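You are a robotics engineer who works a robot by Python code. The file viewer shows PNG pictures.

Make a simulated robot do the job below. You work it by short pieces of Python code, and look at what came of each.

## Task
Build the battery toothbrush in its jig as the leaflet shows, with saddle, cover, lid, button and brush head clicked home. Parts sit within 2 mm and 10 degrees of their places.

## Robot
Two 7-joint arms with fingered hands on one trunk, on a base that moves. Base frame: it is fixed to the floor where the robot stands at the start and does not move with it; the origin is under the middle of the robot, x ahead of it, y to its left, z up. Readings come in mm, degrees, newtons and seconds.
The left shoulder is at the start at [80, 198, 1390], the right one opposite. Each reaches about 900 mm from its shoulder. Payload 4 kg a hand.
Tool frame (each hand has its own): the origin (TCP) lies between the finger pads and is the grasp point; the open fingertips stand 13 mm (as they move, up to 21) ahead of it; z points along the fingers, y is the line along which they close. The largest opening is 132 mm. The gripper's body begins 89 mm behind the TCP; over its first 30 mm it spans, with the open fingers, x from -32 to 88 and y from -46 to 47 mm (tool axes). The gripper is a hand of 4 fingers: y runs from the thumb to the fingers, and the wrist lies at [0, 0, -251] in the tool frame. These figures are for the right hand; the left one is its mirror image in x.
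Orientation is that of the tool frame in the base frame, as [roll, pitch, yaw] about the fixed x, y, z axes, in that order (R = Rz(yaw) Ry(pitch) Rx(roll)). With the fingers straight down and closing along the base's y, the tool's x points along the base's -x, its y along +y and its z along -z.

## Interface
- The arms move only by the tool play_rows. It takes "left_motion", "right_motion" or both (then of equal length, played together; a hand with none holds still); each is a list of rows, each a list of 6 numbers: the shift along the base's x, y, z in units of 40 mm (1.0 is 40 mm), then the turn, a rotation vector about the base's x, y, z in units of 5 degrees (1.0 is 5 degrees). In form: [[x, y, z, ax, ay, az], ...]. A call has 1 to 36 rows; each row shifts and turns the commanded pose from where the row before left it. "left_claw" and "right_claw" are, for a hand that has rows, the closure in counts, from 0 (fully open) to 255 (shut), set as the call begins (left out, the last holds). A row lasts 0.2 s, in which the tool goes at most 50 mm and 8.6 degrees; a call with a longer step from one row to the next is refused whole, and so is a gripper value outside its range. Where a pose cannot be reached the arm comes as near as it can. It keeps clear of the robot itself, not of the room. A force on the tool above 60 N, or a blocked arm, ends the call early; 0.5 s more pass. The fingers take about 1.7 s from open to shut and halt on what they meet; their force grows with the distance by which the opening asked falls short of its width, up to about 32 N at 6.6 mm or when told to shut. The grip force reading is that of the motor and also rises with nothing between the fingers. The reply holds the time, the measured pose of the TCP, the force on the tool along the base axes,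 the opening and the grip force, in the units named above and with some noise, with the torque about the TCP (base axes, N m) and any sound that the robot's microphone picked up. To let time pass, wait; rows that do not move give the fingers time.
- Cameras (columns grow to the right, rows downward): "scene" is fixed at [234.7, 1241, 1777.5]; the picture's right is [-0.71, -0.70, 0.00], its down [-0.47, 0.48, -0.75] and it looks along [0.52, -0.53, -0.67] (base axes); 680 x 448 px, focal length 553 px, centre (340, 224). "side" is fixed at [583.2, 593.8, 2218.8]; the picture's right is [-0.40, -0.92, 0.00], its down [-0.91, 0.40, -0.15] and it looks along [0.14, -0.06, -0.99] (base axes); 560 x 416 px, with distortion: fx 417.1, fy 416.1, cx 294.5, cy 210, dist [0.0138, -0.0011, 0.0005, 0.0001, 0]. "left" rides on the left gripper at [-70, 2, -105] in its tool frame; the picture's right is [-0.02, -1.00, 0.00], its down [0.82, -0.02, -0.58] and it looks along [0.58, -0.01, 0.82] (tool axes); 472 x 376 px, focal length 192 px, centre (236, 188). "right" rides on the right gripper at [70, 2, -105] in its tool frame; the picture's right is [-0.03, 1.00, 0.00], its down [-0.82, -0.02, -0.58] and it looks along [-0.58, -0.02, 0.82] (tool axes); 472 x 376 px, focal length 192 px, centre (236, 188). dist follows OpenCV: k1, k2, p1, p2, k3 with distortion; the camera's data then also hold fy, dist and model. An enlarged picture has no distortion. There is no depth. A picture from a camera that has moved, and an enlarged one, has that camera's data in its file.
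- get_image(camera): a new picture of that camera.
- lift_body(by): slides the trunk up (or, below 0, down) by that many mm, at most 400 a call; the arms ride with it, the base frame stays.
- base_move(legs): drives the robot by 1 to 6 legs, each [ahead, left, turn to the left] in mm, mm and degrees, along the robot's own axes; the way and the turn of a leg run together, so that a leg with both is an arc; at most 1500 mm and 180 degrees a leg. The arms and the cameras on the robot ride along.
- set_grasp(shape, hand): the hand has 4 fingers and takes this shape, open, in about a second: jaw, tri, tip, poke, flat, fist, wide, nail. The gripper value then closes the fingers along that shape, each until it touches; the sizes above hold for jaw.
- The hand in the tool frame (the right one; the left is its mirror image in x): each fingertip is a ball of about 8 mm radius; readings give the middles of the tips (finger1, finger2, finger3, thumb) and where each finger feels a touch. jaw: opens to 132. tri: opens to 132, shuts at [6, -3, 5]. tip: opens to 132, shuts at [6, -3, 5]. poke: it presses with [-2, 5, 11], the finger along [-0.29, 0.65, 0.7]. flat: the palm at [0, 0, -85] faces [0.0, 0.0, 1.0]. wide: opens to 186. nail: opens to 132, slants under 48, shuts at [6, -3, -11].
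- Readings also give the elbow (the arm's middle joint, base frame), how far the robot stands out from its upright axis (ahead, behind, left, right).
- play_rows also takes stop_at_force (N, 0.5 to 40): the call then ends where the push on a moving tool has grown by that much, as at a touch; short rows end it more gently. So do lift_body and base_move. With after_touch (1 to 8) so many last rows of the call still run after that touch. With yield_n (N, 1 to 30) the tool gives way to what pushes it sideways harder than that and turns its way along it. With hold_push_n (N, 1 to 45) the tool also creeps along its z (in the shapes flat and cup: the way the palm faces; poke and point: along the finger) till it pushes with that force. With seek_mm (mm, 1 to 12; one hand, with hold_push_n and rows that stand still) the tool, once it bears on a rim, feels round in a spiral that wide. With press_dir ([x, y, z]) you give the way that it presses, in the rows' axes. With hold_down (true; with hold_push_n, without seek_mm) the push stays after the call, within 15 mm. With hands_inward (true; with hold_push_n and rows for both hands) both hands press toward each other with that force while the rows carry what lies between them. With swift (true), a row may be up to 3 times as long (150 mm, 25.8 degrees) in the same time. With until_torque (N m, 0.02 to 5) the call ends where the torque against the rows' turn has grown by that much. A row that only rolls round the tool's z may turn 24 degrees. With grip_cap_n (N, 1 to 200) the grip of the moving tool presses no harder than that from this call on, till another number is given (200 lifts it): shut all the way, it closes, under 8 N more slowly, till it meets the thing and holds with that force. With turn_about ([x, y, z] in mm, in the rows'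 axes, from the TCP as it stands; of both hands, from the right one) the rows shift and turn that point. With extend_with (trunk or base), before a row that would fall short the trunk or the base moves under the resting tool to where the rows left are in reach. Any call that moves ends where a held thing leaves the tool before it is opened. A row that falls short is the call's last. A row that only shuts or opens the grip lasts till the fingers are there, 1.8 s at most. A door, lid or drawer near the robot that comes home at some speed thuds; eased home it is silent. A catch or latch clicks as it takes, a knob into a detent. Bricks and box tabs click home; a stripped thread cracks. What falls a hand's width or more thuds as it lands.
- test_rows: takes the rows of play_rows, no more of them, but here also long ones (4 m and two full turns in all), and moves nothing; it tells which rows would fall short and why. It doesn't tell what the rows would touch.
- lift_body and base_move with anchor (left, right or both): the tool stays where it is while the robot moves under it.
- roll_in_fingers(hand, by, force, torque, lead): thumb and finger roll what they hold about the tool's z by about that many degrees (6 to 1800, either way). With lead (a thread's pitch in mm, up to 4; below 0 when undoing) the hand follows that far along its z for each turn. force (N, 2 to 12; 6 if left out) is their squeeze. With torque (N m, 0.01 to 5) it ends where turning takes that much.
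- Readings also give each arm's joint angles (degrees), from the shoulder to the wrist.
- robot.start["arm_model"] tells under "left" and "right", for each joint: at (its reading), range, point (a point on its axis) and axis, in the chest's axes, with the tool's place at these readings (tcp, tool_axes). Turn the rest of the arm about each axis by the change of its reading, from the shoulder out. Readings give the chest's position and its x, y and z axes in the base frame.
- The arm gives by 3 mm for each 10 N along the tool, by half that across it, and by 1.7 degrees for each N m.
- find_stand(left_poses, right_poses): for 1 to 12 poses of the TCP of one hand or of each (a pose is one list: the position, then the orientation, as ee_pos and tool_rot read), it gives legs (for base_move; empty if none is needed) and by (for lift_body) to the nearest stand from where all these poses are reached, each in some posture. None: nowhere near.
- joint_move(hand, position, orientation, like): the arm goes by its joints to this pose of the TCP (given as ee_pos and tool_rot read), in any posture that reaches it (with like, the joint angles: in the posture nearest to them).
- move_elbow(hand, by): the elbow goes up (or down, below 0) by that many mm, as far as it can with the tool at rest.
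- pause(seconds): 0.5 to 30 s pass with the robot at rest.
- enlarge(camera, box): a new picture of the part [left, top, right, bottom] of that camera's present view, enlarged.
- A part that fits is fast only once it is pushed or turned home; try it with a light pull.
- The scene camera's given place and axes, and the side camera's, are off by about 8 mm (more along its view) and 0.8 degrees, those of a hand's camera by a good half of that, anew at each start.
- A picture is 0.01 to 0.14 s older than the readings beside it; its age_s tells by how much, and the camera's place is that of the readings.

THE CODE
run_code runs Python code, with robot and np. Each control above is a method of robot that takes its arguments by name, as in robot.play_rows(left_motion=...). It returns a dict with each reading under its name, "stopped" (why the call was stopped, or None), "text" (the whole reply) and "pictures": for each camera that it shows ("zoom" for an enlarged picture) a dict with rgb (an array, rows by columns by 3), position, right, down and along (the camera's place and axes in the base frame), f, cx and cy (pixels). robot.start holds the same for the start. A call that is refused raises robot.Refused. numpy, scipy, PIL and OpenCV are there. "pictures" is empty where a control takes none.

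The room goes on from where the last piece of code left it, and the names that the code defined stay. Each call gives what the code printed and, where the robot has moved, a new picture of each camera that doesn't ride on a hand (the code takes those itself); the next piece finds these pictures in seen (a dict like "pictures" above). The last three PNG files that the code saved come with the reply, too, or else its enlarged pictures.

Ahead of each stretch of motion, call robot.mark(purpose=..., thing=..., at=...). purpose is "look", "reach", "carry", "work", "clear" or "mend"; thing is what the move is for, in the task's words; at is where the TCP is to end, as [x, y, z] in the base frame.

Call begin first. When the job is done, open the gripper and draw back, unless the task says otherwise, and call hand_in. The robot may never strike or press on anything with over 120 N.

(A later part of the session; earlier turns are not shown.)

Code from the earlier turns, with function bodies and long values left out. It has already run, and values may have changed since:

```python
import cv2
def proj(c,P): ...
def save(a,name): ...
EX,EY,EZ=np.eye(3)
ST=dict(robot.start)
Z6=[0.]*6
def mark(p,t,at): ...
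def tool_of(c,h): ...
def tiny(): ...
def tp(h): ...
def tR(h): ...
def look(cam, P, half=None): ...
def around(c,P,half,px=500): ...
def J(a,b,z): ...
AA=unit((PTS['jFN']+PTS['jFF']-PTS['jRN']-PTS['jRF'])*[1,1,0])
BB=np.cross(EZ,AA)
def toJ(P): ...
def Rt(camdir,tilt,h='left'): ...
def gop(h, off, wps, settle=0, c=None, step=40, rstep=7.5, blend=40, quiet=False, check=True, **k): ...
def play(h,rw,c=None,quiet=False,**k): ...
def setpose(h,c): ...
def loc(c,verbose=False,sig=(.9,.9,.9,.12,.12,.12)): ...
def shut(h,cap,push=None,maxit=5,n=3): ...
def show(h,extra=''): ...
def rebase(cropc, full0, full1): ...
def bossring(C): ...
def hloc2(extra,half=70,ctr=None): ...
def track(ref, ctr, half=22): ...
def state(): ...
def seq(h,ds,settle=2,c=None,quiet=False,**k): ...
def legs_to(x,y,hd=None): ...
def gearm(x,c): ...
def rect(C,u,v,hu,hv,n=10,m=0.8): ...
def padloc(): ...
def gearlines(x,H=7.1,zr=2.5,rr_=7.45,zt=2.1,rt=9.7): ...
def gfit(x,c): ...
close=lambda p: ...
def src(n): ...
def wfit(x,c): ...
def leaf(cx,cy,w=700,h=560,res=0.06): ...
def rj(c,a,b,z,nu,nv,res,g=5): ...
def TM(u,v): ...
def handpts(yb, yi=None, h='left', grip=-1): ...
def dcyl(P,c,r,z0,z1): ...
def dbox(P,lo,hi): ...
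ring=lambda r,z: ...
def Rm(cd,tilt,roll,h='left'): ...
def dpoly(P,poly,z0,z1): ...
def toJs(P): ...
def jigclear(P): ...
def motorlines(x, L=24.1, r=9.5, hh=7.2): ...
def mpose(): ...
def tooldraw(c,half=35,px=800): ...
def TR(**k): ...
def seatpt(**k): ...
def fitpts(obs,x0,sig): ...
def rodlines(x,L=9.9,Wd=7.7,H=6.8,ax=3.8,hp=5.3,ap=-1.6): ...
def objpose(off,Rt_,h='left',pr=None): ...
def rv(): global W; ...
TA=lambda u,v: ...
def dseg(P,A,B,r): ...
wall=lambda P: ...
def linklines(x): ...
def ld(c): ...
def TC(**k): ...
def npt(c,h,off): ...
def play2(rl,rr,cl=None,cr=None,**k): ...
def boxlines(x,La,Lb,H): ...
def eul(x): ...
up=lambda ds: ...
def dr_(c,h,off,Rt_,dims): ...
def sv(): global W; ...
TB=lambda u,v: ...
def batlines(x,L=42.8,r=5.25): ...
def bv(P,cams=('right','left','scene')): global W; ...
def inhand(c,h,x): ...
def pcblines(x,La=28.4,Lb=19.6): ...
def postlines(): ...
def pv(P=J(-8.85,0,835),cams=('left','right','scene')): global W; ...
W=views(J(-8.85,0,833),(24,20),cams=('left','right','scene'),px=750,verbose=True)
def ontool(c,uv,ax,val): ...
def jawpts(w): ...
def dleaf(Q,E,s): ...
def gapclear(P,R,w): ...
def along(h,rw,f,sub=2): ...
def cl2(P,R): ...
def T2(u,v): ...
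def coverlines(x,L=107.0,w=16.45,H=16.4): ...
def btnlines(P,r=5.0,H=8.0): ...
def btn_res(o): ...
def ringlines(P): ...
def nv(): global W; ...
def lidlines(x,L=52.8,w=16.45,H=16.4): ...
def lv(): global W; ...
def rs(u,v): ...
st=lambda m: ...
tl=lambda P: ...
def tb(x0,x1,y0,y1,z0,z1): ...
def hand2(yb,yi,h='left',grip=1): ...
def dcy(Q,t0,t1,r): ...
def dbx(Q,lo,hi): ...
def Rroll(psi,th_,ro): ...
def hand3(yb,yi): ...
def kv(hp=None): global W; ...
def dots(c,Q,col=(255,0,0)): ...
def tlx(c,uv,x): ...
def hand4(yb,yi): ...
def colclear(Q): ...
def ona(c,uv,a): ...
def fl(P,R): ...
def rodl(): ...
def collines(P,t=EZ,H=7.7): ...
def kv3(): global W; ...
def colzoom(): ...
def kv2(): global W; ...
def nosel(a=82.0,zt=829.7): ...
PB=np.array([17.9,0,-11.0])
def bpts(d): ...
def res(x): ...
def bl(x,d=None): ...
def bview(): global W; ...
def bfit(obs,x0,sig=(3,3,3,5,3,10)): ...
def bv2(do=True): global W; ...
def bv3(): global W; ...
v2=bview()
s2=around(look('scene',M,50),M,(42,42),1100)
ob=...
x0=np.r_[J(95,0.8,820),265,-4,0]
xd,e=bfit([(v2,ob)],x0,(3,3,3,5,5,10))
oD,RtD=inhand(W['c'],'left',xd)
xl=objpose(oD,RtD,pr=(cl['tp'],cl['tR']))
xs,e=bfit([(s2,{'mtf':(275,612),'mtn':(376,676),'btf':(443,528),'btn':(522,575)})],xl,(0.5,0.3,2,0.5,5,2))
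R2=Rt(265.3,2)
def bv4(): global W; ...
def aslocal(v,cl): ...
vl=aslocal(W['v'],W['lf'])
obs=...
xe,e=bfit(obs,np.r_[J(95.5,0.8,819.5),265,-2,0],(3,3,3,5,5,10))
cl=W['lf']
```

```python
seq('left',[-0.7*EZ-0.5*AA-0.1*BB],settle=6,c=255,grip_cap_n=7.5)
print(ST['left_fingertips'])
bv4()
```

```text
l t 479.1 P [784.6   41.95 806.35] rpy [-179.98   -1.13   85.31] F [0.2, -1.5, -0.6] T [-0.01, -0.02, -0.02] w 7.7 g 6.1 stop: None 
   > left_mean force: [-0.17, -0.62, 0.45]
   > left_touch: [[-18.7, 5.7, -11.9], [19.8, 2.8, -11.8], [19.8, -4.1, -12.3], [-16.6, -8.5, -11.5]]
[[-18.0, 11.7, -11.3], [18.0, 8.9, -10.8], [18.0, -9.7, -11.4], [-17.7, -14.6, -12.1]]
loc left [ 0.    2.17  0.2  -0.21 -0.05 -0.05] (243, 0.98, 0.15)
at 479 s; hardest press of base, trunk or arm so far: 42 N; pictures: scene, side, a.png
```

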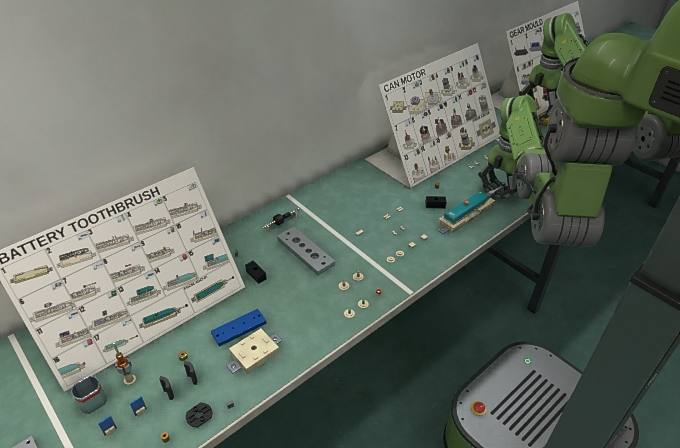

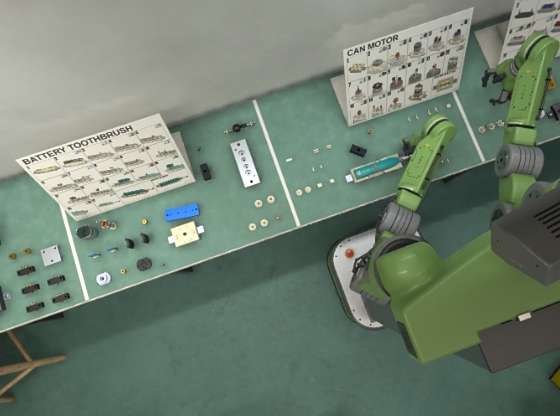

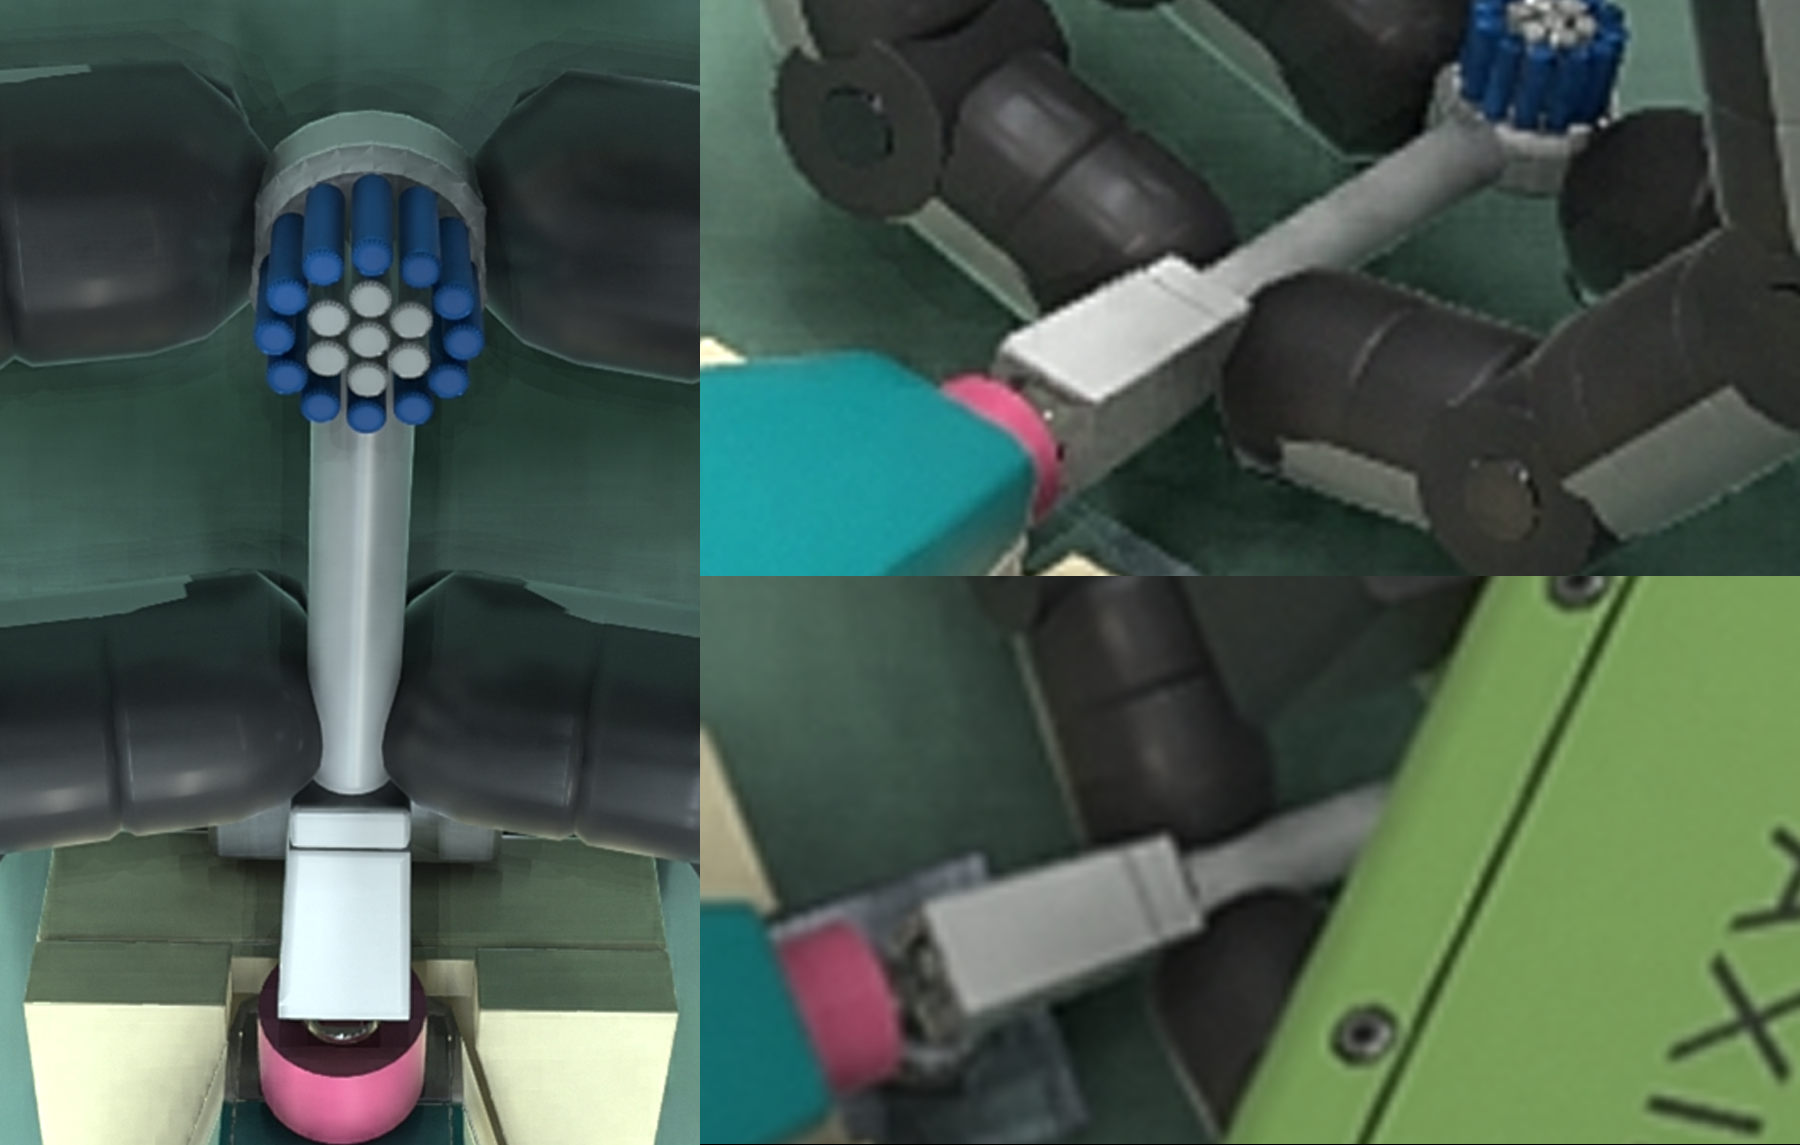

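```python
mark('work','brush head',tp('left')-5.2*AA+1.2*EZ)
ST.pop('heard',None)
mouth=J(95.4,0.7,819.6)
ta=mouth-J(*(toJ(W['lf']['tp'])+[-1,0,0]))
rv=-BB*1.8/5
rw=[list(map(float,np.r_[-d*AA/40,rv*k])) for d,k in((0.3,0.4),(0.7,0.35),(1.0,0.25),(1.0,0),(0.8,0),(0.7,0),(0.6,0),(0.5,0))]+[Z6]*3
P0=tp('left').copy()
r=play('left',rw,stop_at_force=5,turn_about=[float(x) for x in ta])
print(toJ(tp('left'))-toJ(P0),ST.get('heard'),ST['left_fingertips'])
bv4()
```

```text
l t 480.8 P [784.38  41.97 807.15] rpy [179.84   0.45  85.26] F [-1.2, -2.4, -0.4] T [-0.01, 0.0, 0.01] w 7.6 g 8.4 stop: stopped in row 6 (left hand): the force on the tool changed by as much as was asked; the commanded pose now lies on the row's line, as far along as the tool got 
   > left_touch: [[-18.1, 6.4, -12.9], [20.0, 3.0, -11.5], [20.2, -3.6, -11.6], [-17.3, -8.0, -12.2]]
[ 0.01 -0.22  0.8 ] None [[-18.0, 11.7, -11.3], [18.0, 8.9, -10.8], [18.0, -9.7, -11.4], [-17.7, -14.6, -12.1]]
loc left [ 0.48  2.25  0.04 -0.26 -0.01 -0.01] (218, 1.0, 0.17)
at 481 s; hardest press of base, trunk or arm so far: 42 N; pictures: scene, side, a.png
```

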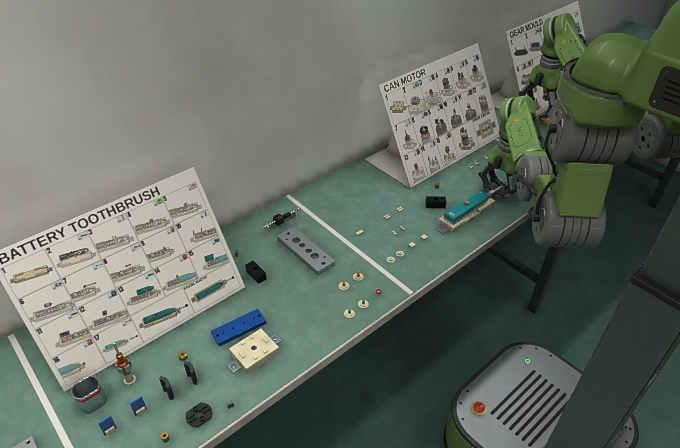

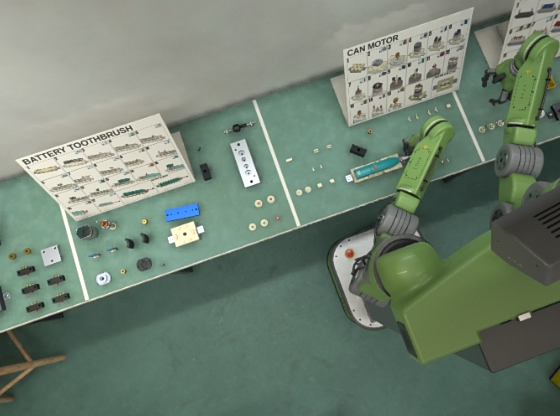

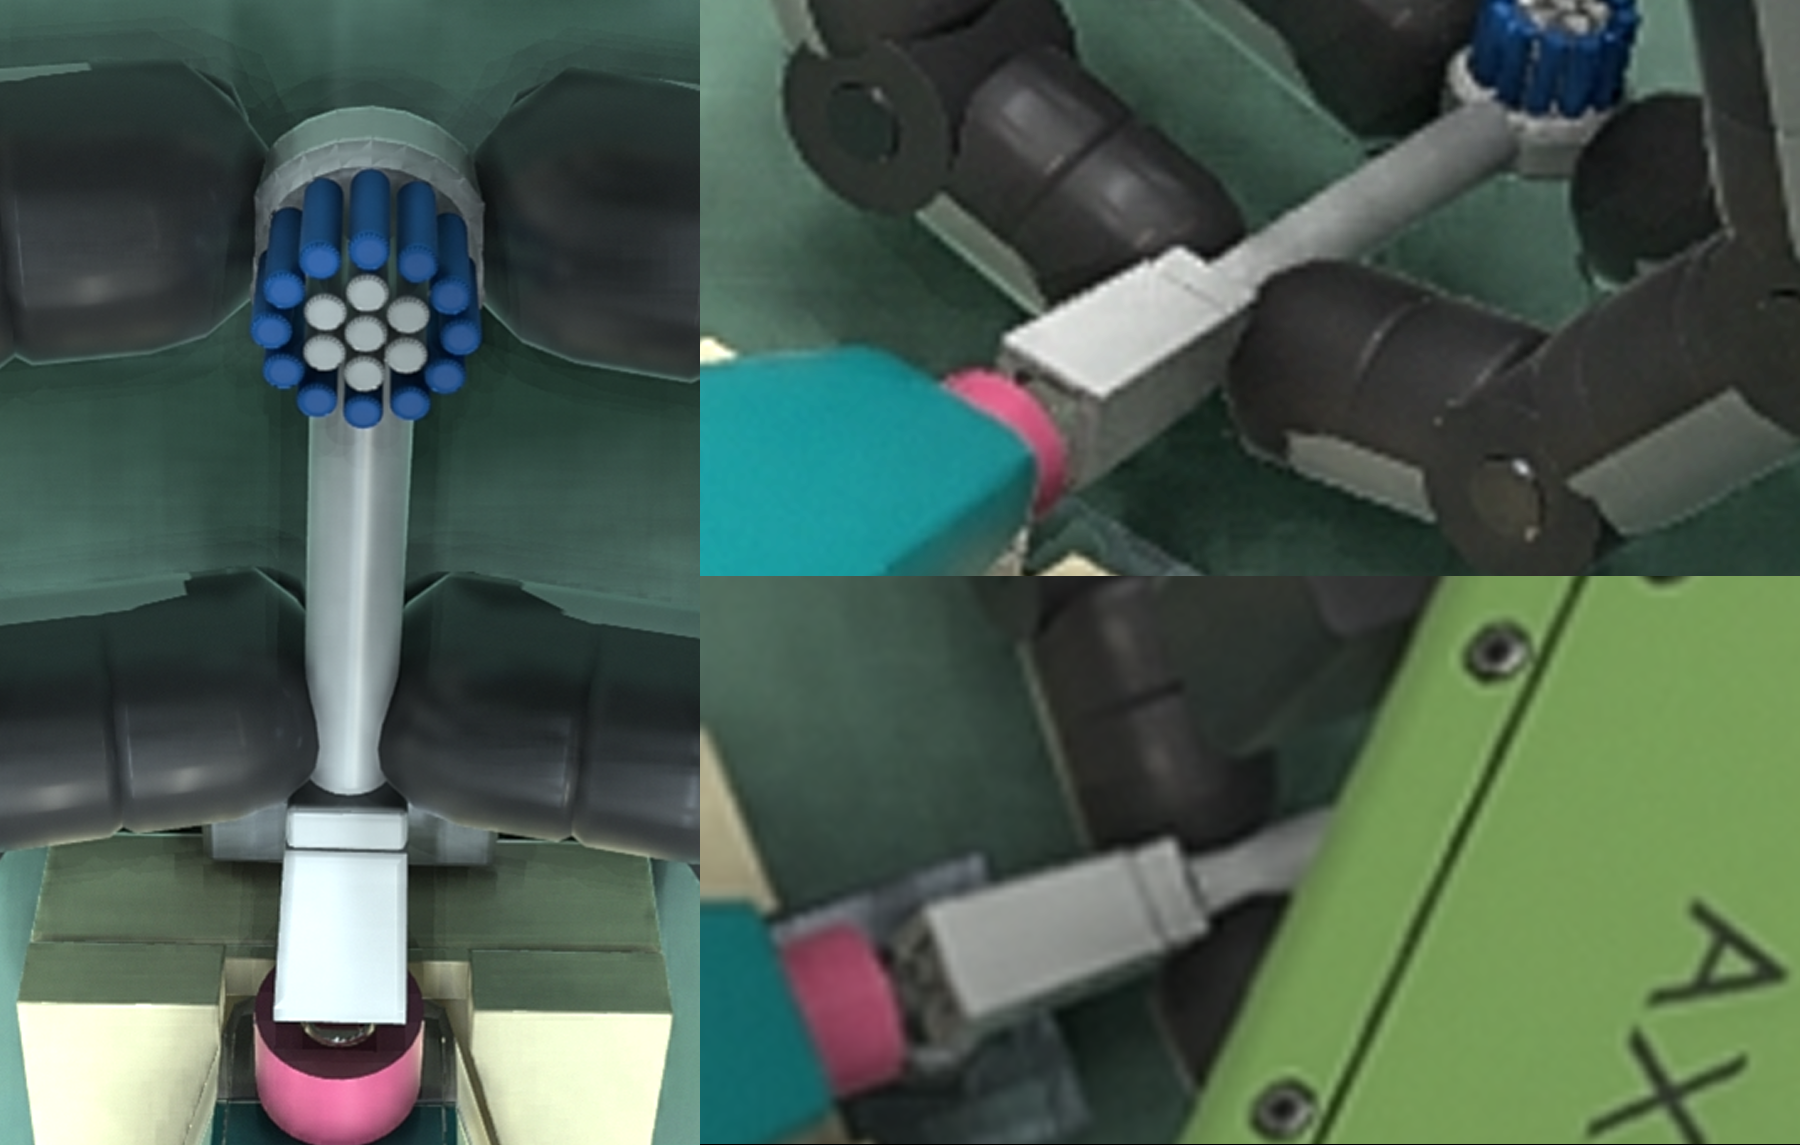

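```python
r=seq('left',[-0.35*EZ+0.1*BB,-0.3*EZ],settle=3,c=255,grip_cap_n=20)
print(ST['left_fingertips'])
bv4()
```

```text
l t 481.8 P [784.54  41.81 806.9 ] rpy [179.81   0.48  85.3 ] F [-0.5, -3.1, -0.2] T [-0.02, 0.04, -0.01] w 6.5 g 20.1 stop: None 
   > left_mean force: [-0.11, -3.19, -0.32]
   > left_touch: [[-16.7, 6.6, -11.9], [18.8, 2.4, -13.3], [19.4, -3.4, -12.6], [-16.9, -7.2, -12.2]]
[[-17.6, 10.9, -11.9], [18.4, 6.9, -11.6], [17.8, -8.1, -11.8], [-17.8, -12.3, -11.9]]
loc left [ 0.45  2.33 -0.21 -0.24  0.02 -0.01] (214, 0.98, 0.16)
at 482 s; hardest press of base, trunk or arm so far: 42 N; pictures: scene, side, a.png
```

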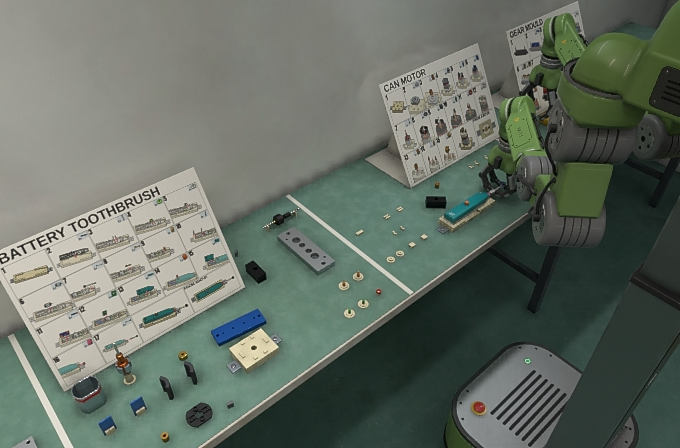

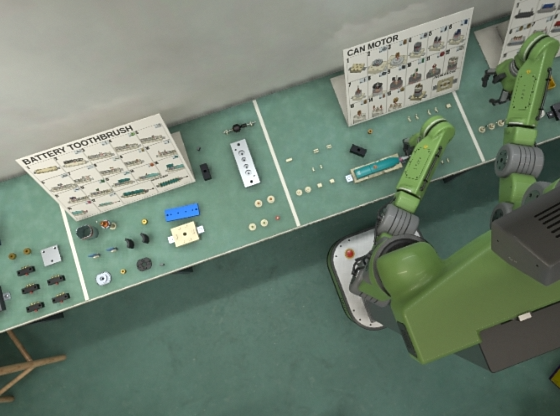

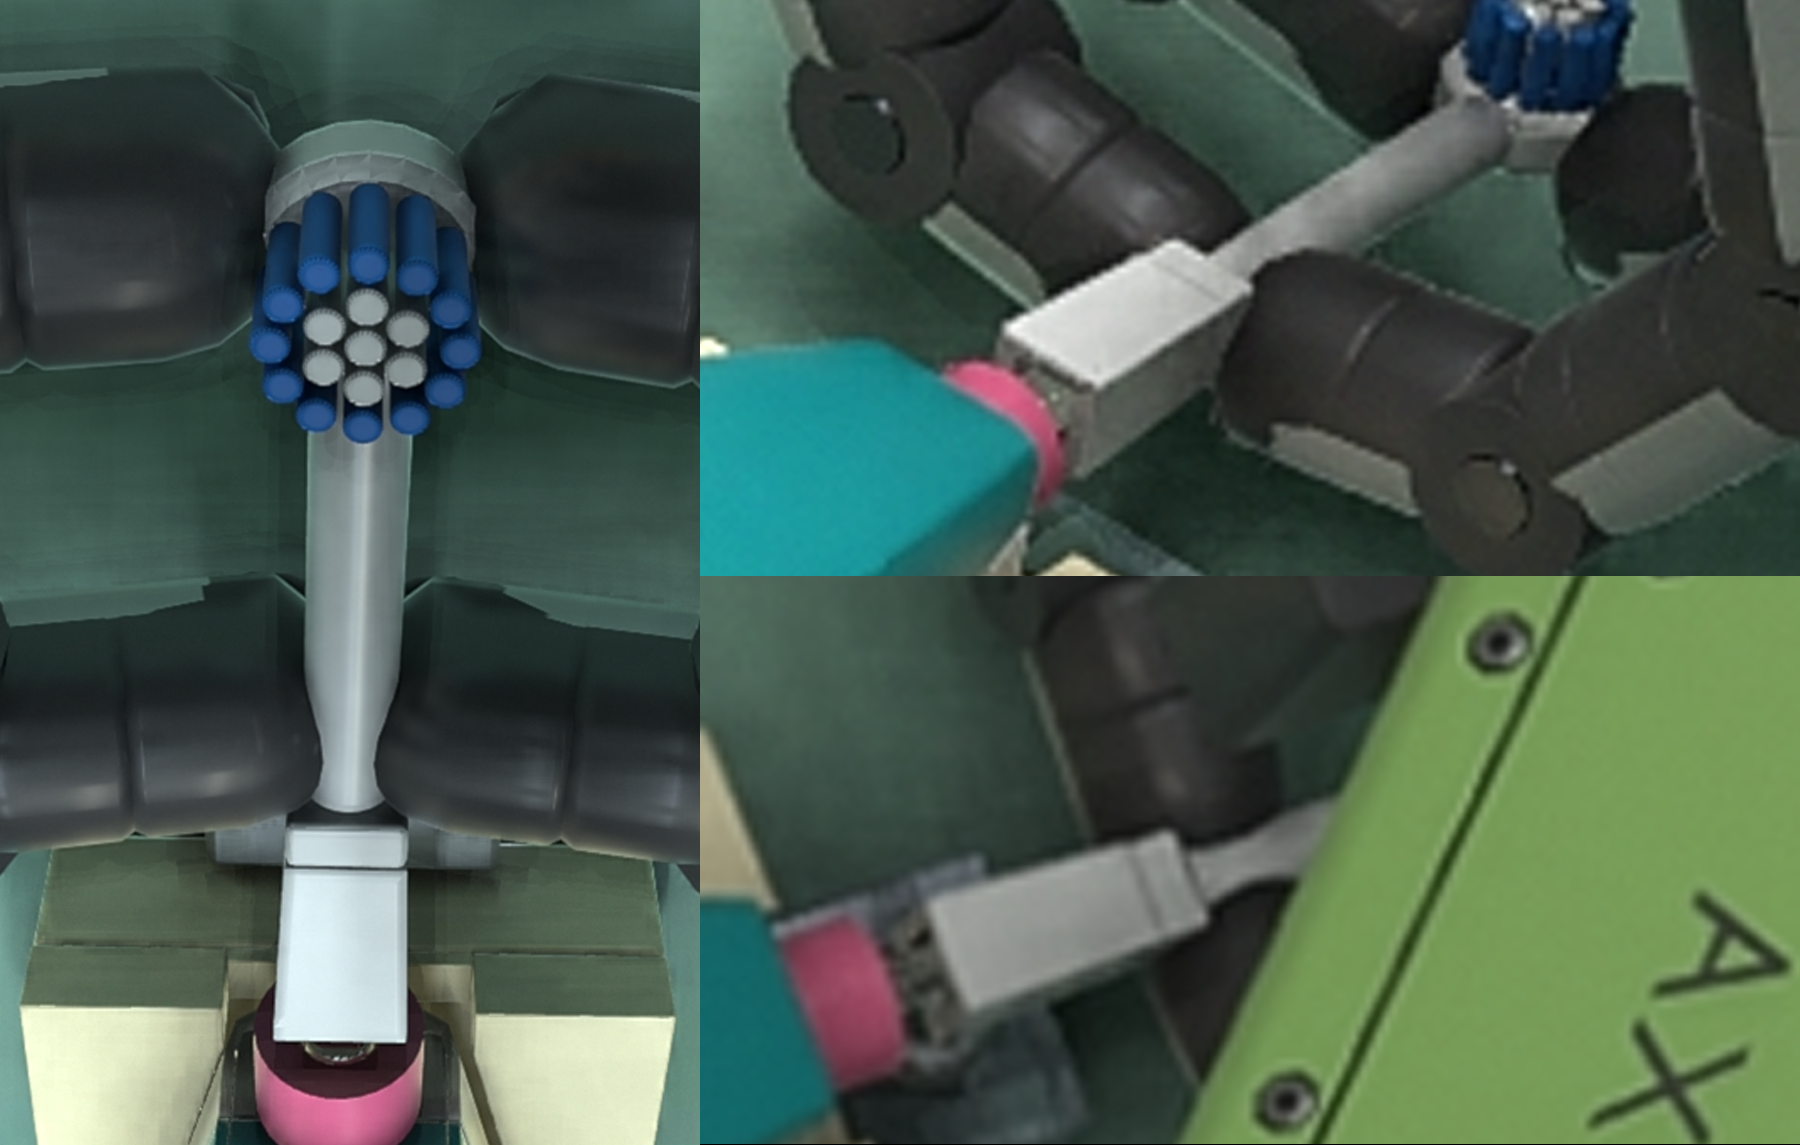

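```python
vl=aslocal(W['v'],W['lf'])
obs=[(vl,{'mtf':(274,1041),'mtn':(406,1043),'ttf':(284,866),'ttn':(406,868),'btf':(286,825),'btn':(407,827),'c':(365,348),'bF':(368,264),'bB':(362,426),'bL':(269,346),'bR':(460,350)}),
(W['s'],{'mtf':(301,329),'mtn':(396,388),'btf':(473,238),'btn':(553,288)}),
(W['d'],{'mtf':(227,325),'mtn':(275,437),'btf':(473,252),'btn':(509,348)})]
xe2,e=bfit(obs,np.r_[J(95.5,0.8,820.5),265,0,0],(3,3,3,5,5,10)); print(toJ(xe2[:3]),xe2[3:]); print(e.T)
```

```text
[ 94.82   0.62 821.99] [264.72  -2.52   1.26]
[[ 0.12 -0.13  0.07 -0.05 -0.04  0.03 -0.03 -0.05 -0.01  0.05 -0.08  0.28  0.3  -0.08  0.19  0.13 -0.34 -0.17 -0.1 ]
 [-0.04 -0.14  0.01 -0.05 -0.01 -0.06  0.05  0.06  0.12  0.05  0.04 -0.2  -0.22  0.17  0.24 -0.12 -0.31  0.08  0.07]]
at 482 s; hardest press of base, trunk or arm so far: 42 N; pictures: none, as the robot has not moved
```

```python
head=xe2[:3]+eul(xe2)@np.array([59.6,0,0]); print(toJ(head))
ta=head-W['lf']['tp']
rv=(-BB*2.2+EZ*0.35)/5
rw=[list(map(float,np.r_[0,0,0,rv*k])) for k in(0.35,0.4,0.25)]+[Z6]*3
r=play('left',rw,turn_about=[float(x) for x in ta])
print(ST['left_fingertips'],ST.get('heard'))
bv4()
```

```text
[154.36   0.16 819.37]
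l t 483.1 P [784.14  40.88 806.29] rpy [179.78   2.7   85.73] F [-0.6, -4.1, 0.1] T [0.04, 0.03, 0.0] w 6.5 g 19.7 stop: None 
   > left_mean force: [0.06, -4.03, -0.06]
   > left_touch: [[-17.1, 6.3, -11.8], [19.4, 3.0, -14.0], [19.2, -3.4, -13.2], [-16.0, -8.2, -11.7]]
[[-17.6, 10.9, -11.9], [18.4, 6.9, -11.6], [17.8, -8.1, -11.8], [-17.9, -13.3, -11.8]] None
loc left [ 0.32  1.74 -0.42 -0.17 -0.04  0.17] (178, 0.99, 0.17)
at 483 s; hardest press of base, trunk or arm so far: 42 N; pictures: scene, side, a.png
```

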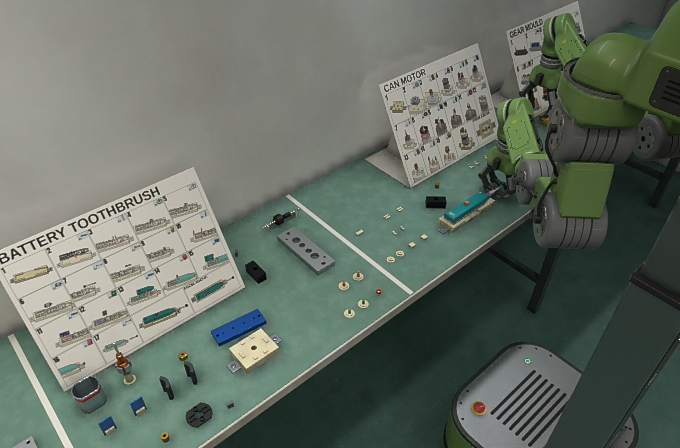

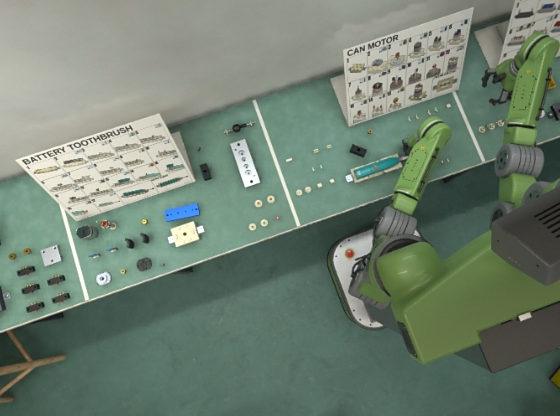

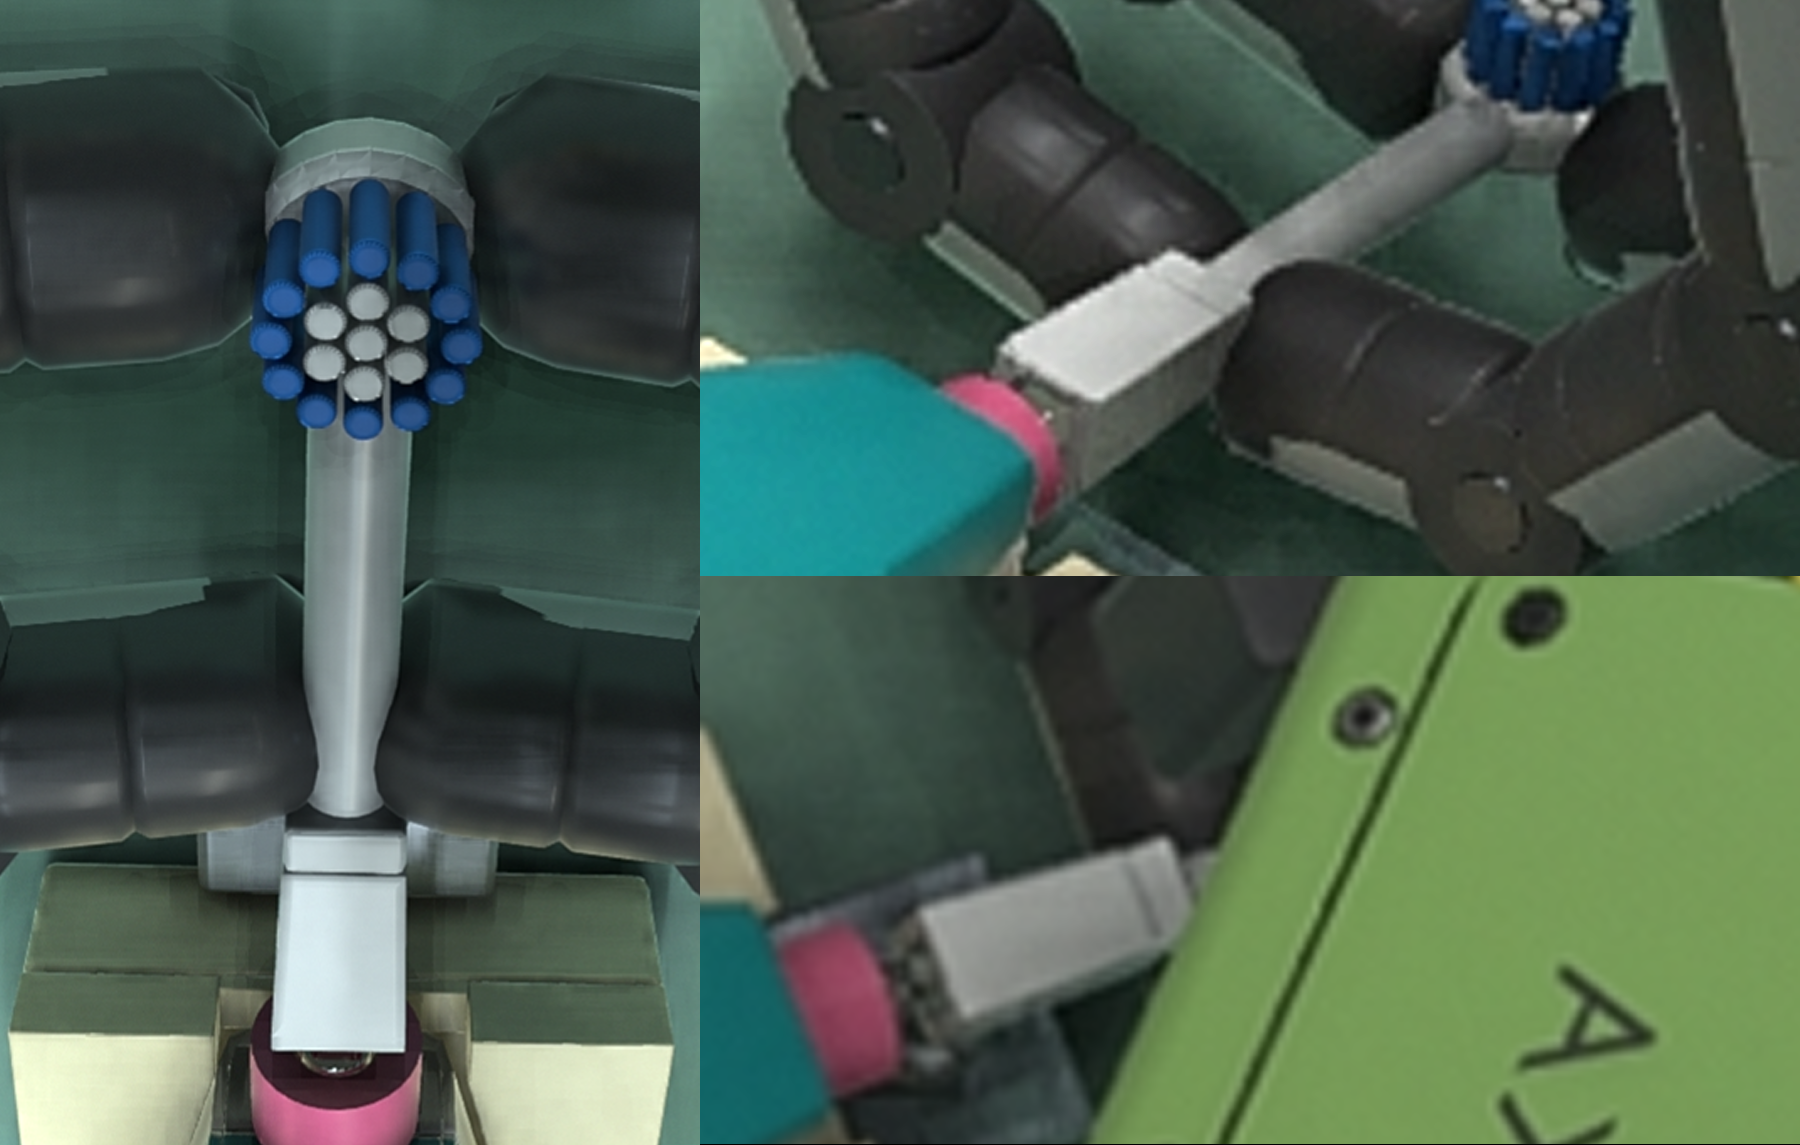

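```python
ST.pop('heard',None); P0=tp('left').copy()
r=play('left',[Z6]*6,hold_push_n=14,press_dir=[float(x) for x in -AA])
print(toJ(tp('left'))-toJ(P0),ST['left_fingertips'],ST.get('heard'))
bv4()
```

```text
l t 484.9 P [784.19  44.59 807.88] rpy [179.84   2.74  85.64] F [-0.9, -8.7, 0.1] T [0.07, 0.01, 0.02] w 6.4 g 19.9 stop: None 
   > left_mean force: [-1.01, -9.01, -0.02]
   > left_touch: [[-16.6, 5.7, -11.4], [19.5, 3.3, -13.2], [19.6, -2.4, -13.4], [-16.4, -8.5, -12.2]]
   > heard: snap
[-3.71 -0.27  1.59] [[-17.6, 10.9, -11.9], [18.4, 6.9, -11.6], [18.6, -6.6, -12.0], [-18.0, -12.9, -12.4]] snap
loc left [-0.34  1.16  0.52 -0.2  -0.    0.05] (188, 0.98, 0.16)
at 485 s; hardest press of base, trunk or arm so far: 42 N; pictures: scene, side, a.png
```

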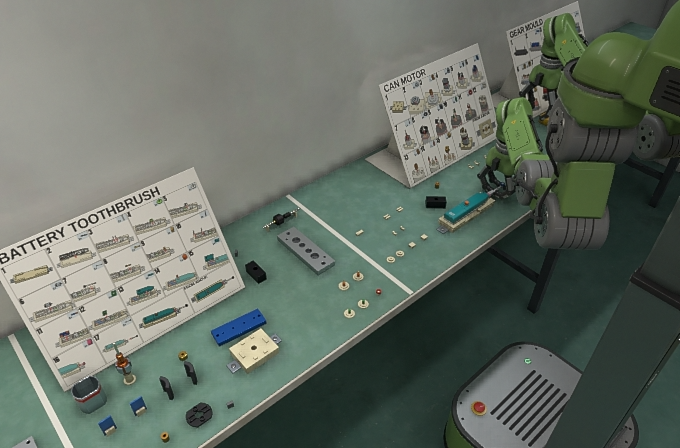

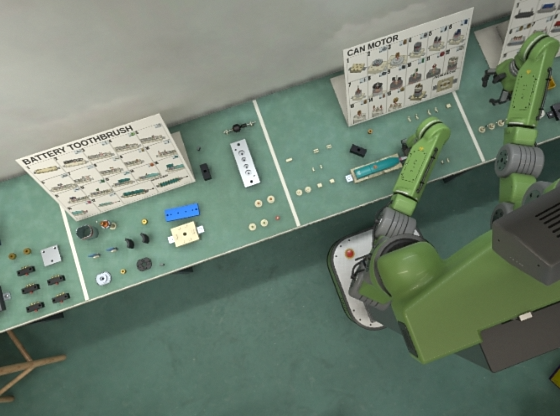

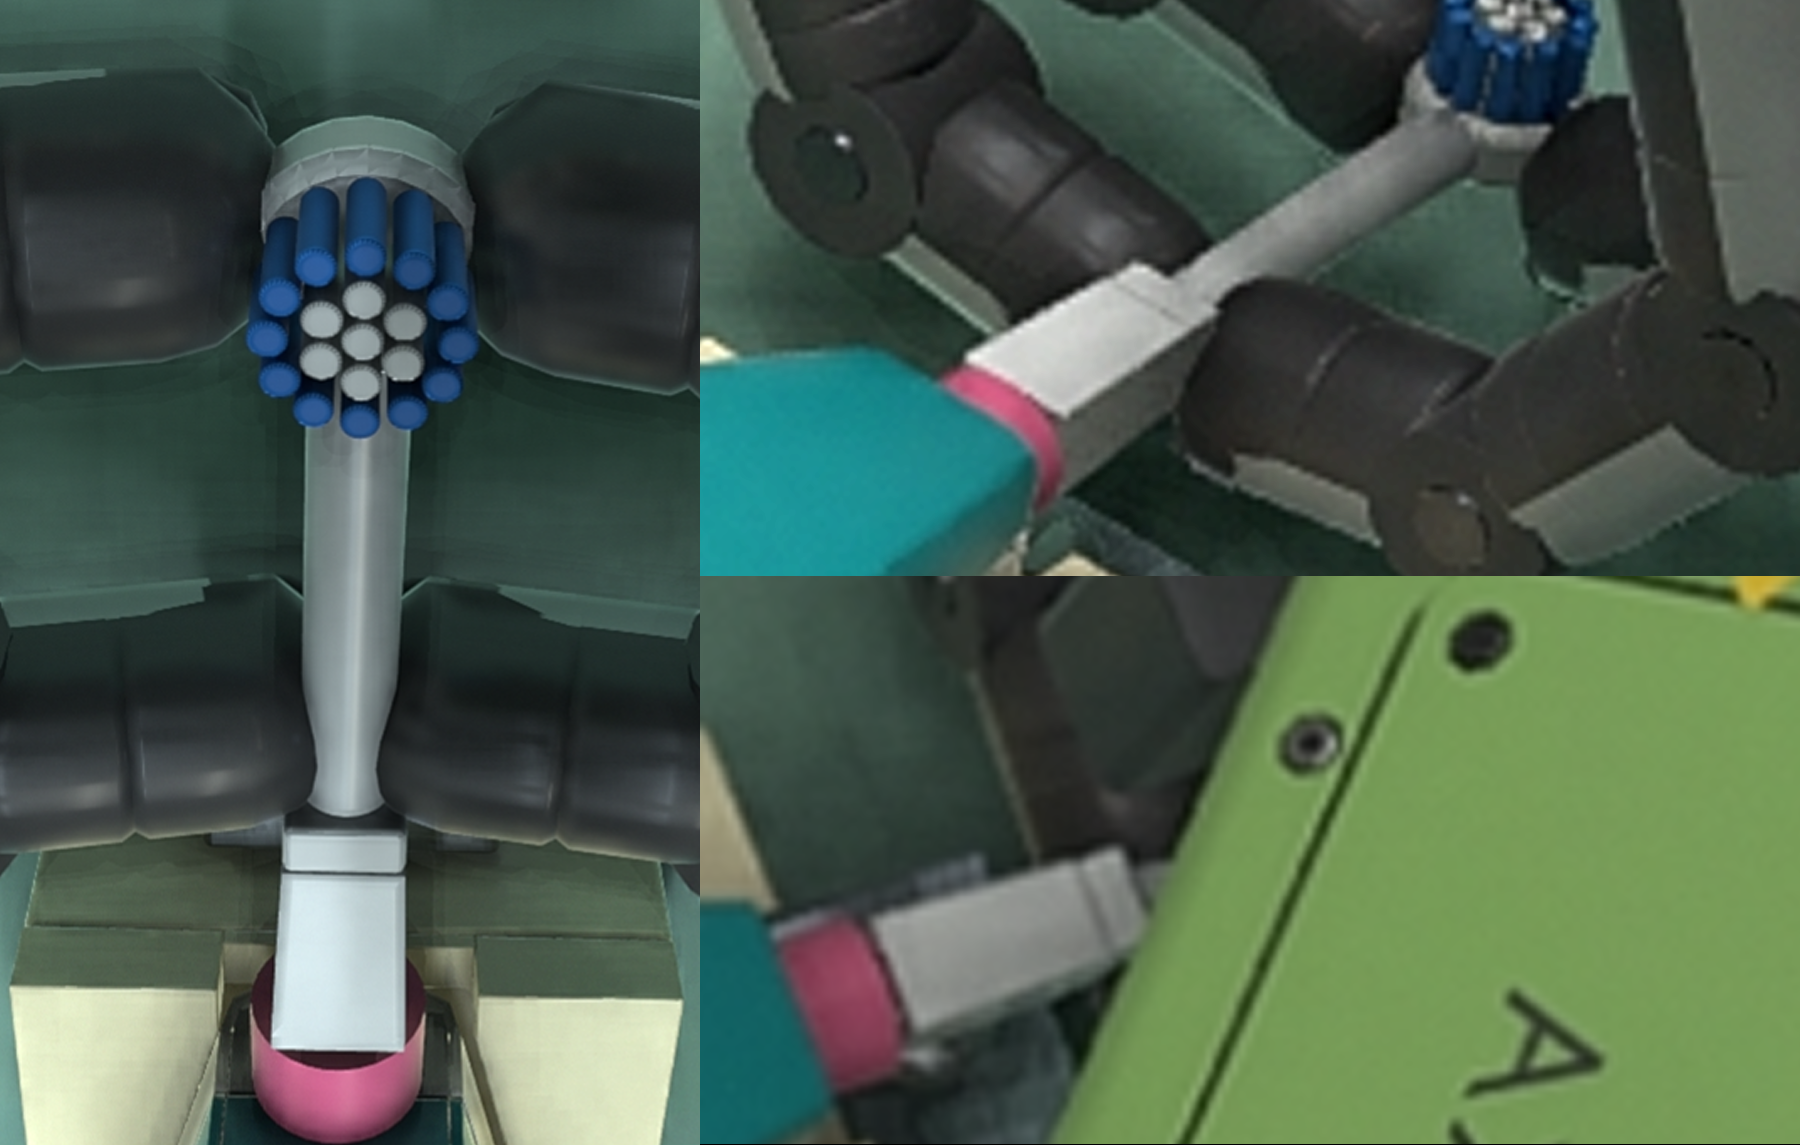

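```python
ST.pop('heard',None); P0=tp('left').copy()
rw=[list(map(float,np.r_[-0.45*EZ/40,0,0,0]))]*2+[Z6]*2
r=play('left',rw,hold_push_n=13,press_dir=[float(x) for x in -AA])
print(toJ(tp('left'))-toJ(P0),ST['left_fingertips'],ST.get('heard'))
bv4()
```

```text
l t 485.9 P [785.96  45.43 806.62] rpy [179.79   2.78  85.64] F [-1.4, -12.8, -0.2] T [0.15, 0.0, 0.01] w 6.4 g 20.0 stop: None 
   > left_mean force: [-0.63, -10.6, -0.02]
   > left_touch: [[-17.7, 6.0, -11.9], [19.8, 3.3, -13.6], [18.6, -3.0, -12.4], [-16.8, -8.6, -12.3]]
[-0.98  1.69 -1.26] [[-17.6, 10.9, -11.9], [18.4, 6.9, -11.6], [18.6, -6.6, -12.0], [-18.0, -12.9, -12.4]] None
loc left [ 1.03  0.75 -0.05 -0.19 -0.02  0.05] (186, 0.99, 0.17)
at 486 s; hardest press of base, trunk or arm so far: 42 N; pictures: scene, side, a.png
```

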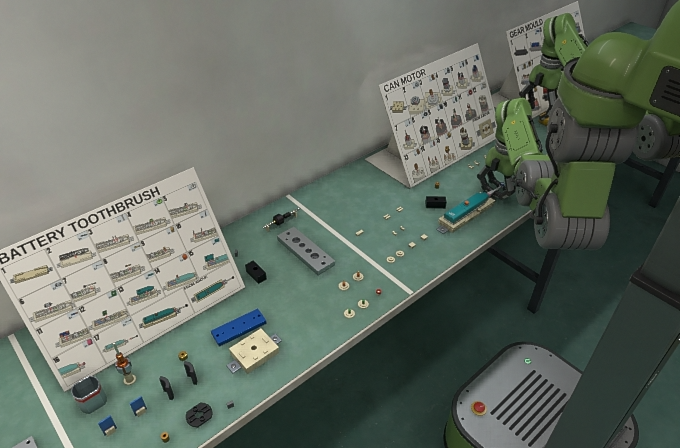

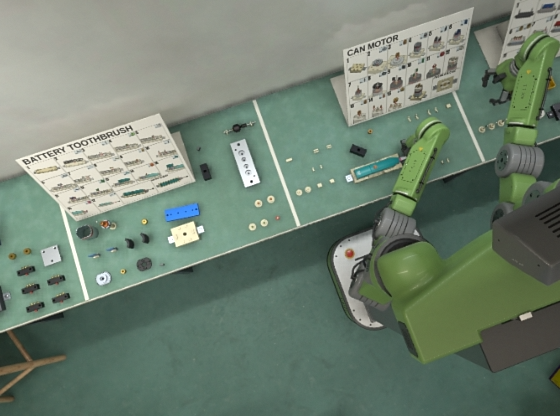

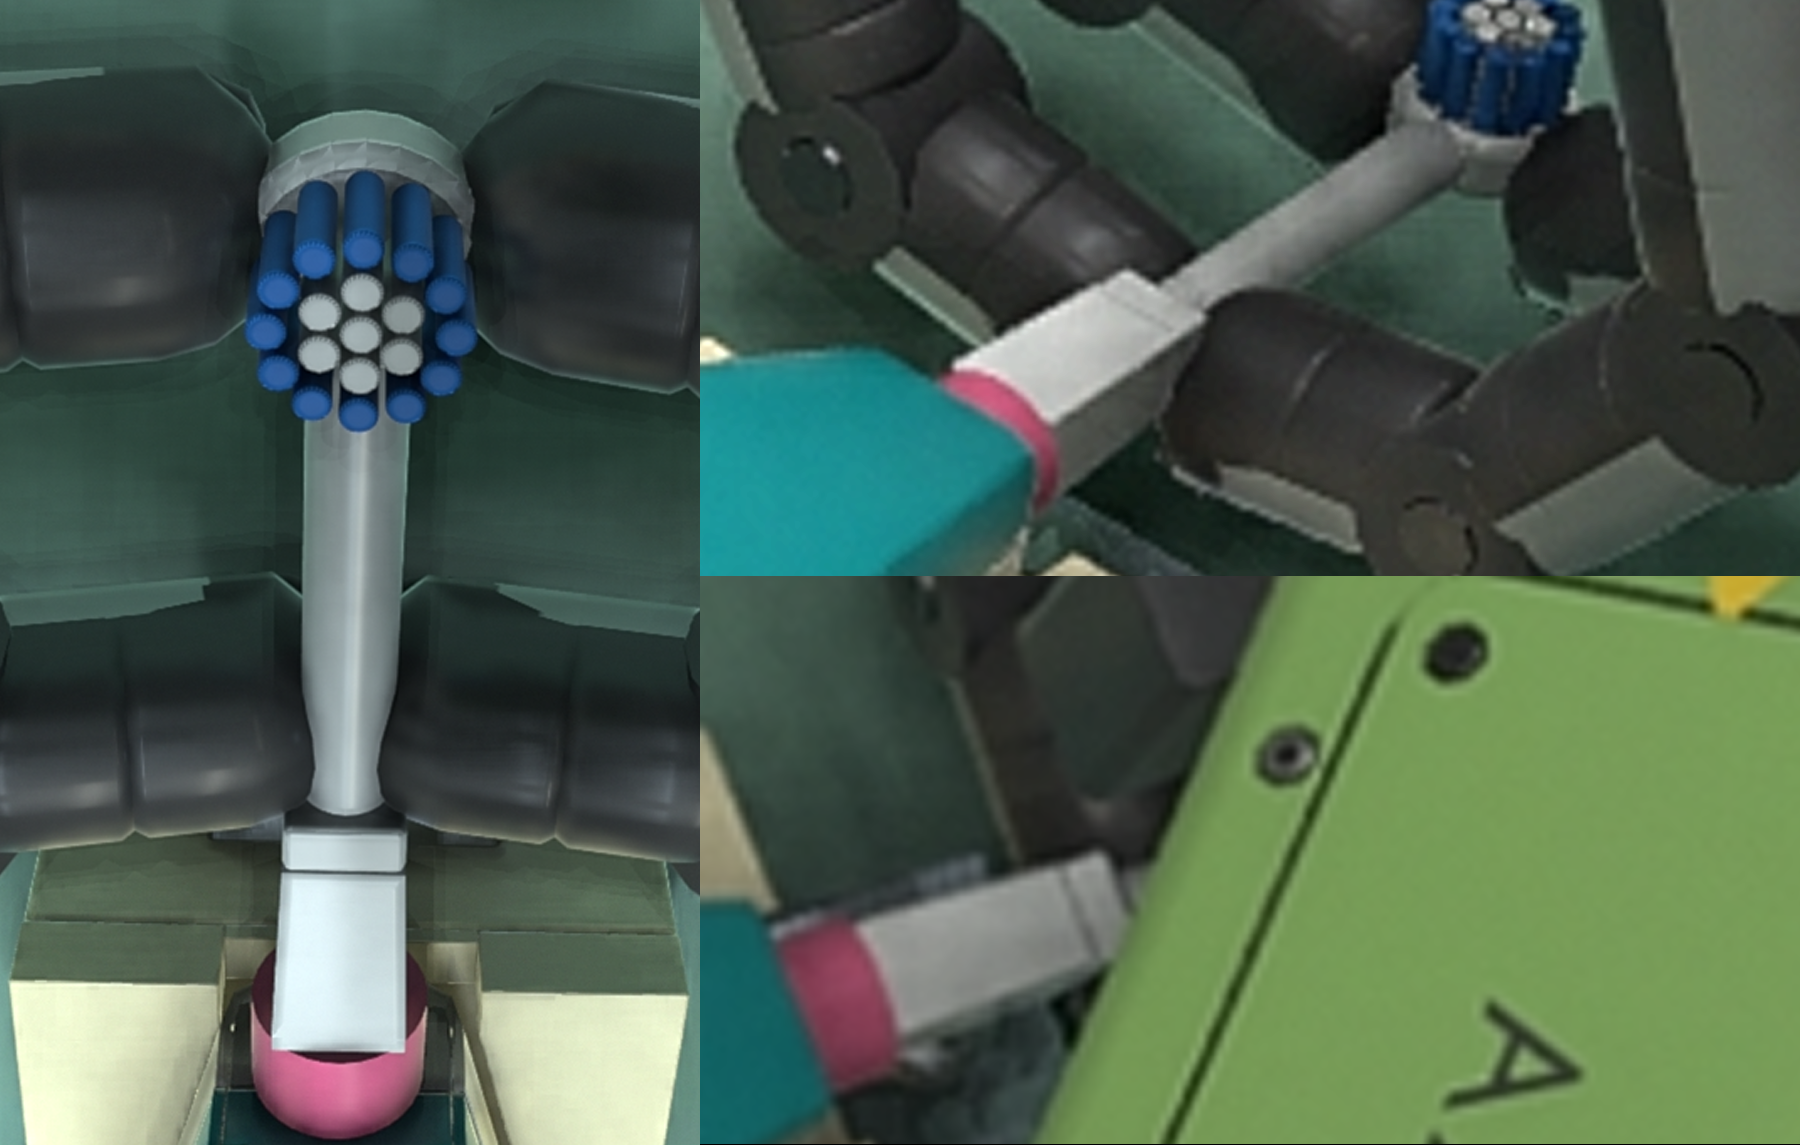

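```python
ST.pop('heard',None); P0=tp('left').copy()
r=seq('left',[1.0*AA,1.0*AA,0.6*AA],settle=2)
print(toJ(tp('left'))-toJ(P0),ST.get('heard'))
tiny()
```

```text
l t 486.9 P [785.76  44.12 806.44] rpy [179.8    2.73  85.68] F [-1.4, -7.4, -0.1] T [0.11, -0.01, 0.02] w 6.4 g 20.2 stop: None 
   > left_mean force: [-0.6, -8.02, 0.09]
   > left_touch: [[-17.1, 6.8, -13.3], [19.4, 3.4, -13.2], [19.3, -2.1, -14.6], [-16.8, -7.7, -11.5]]
[ 1.32 -0.09 -0.18] None
at 487 s; hardest press of base, trunk or arm so far: 42 N; pictures: scene, side, z.png
```

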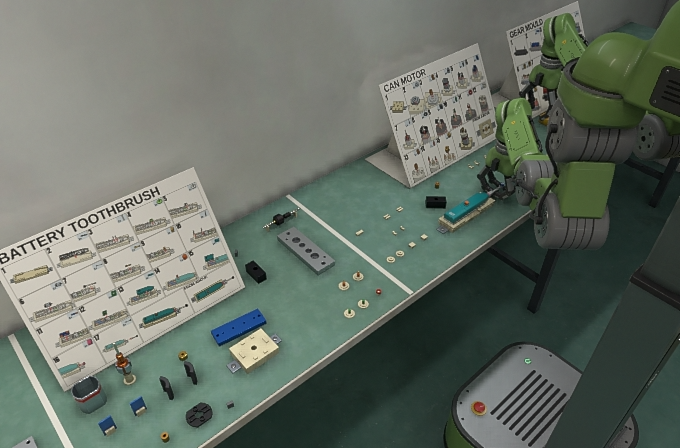

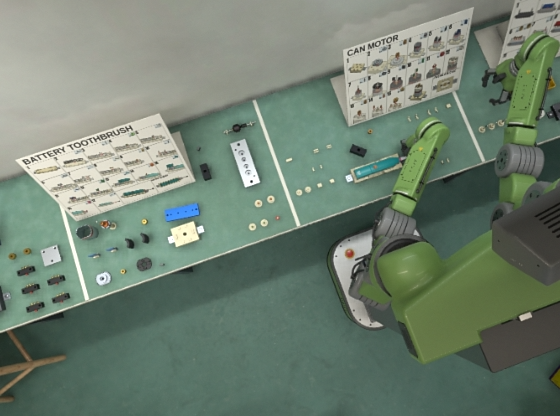

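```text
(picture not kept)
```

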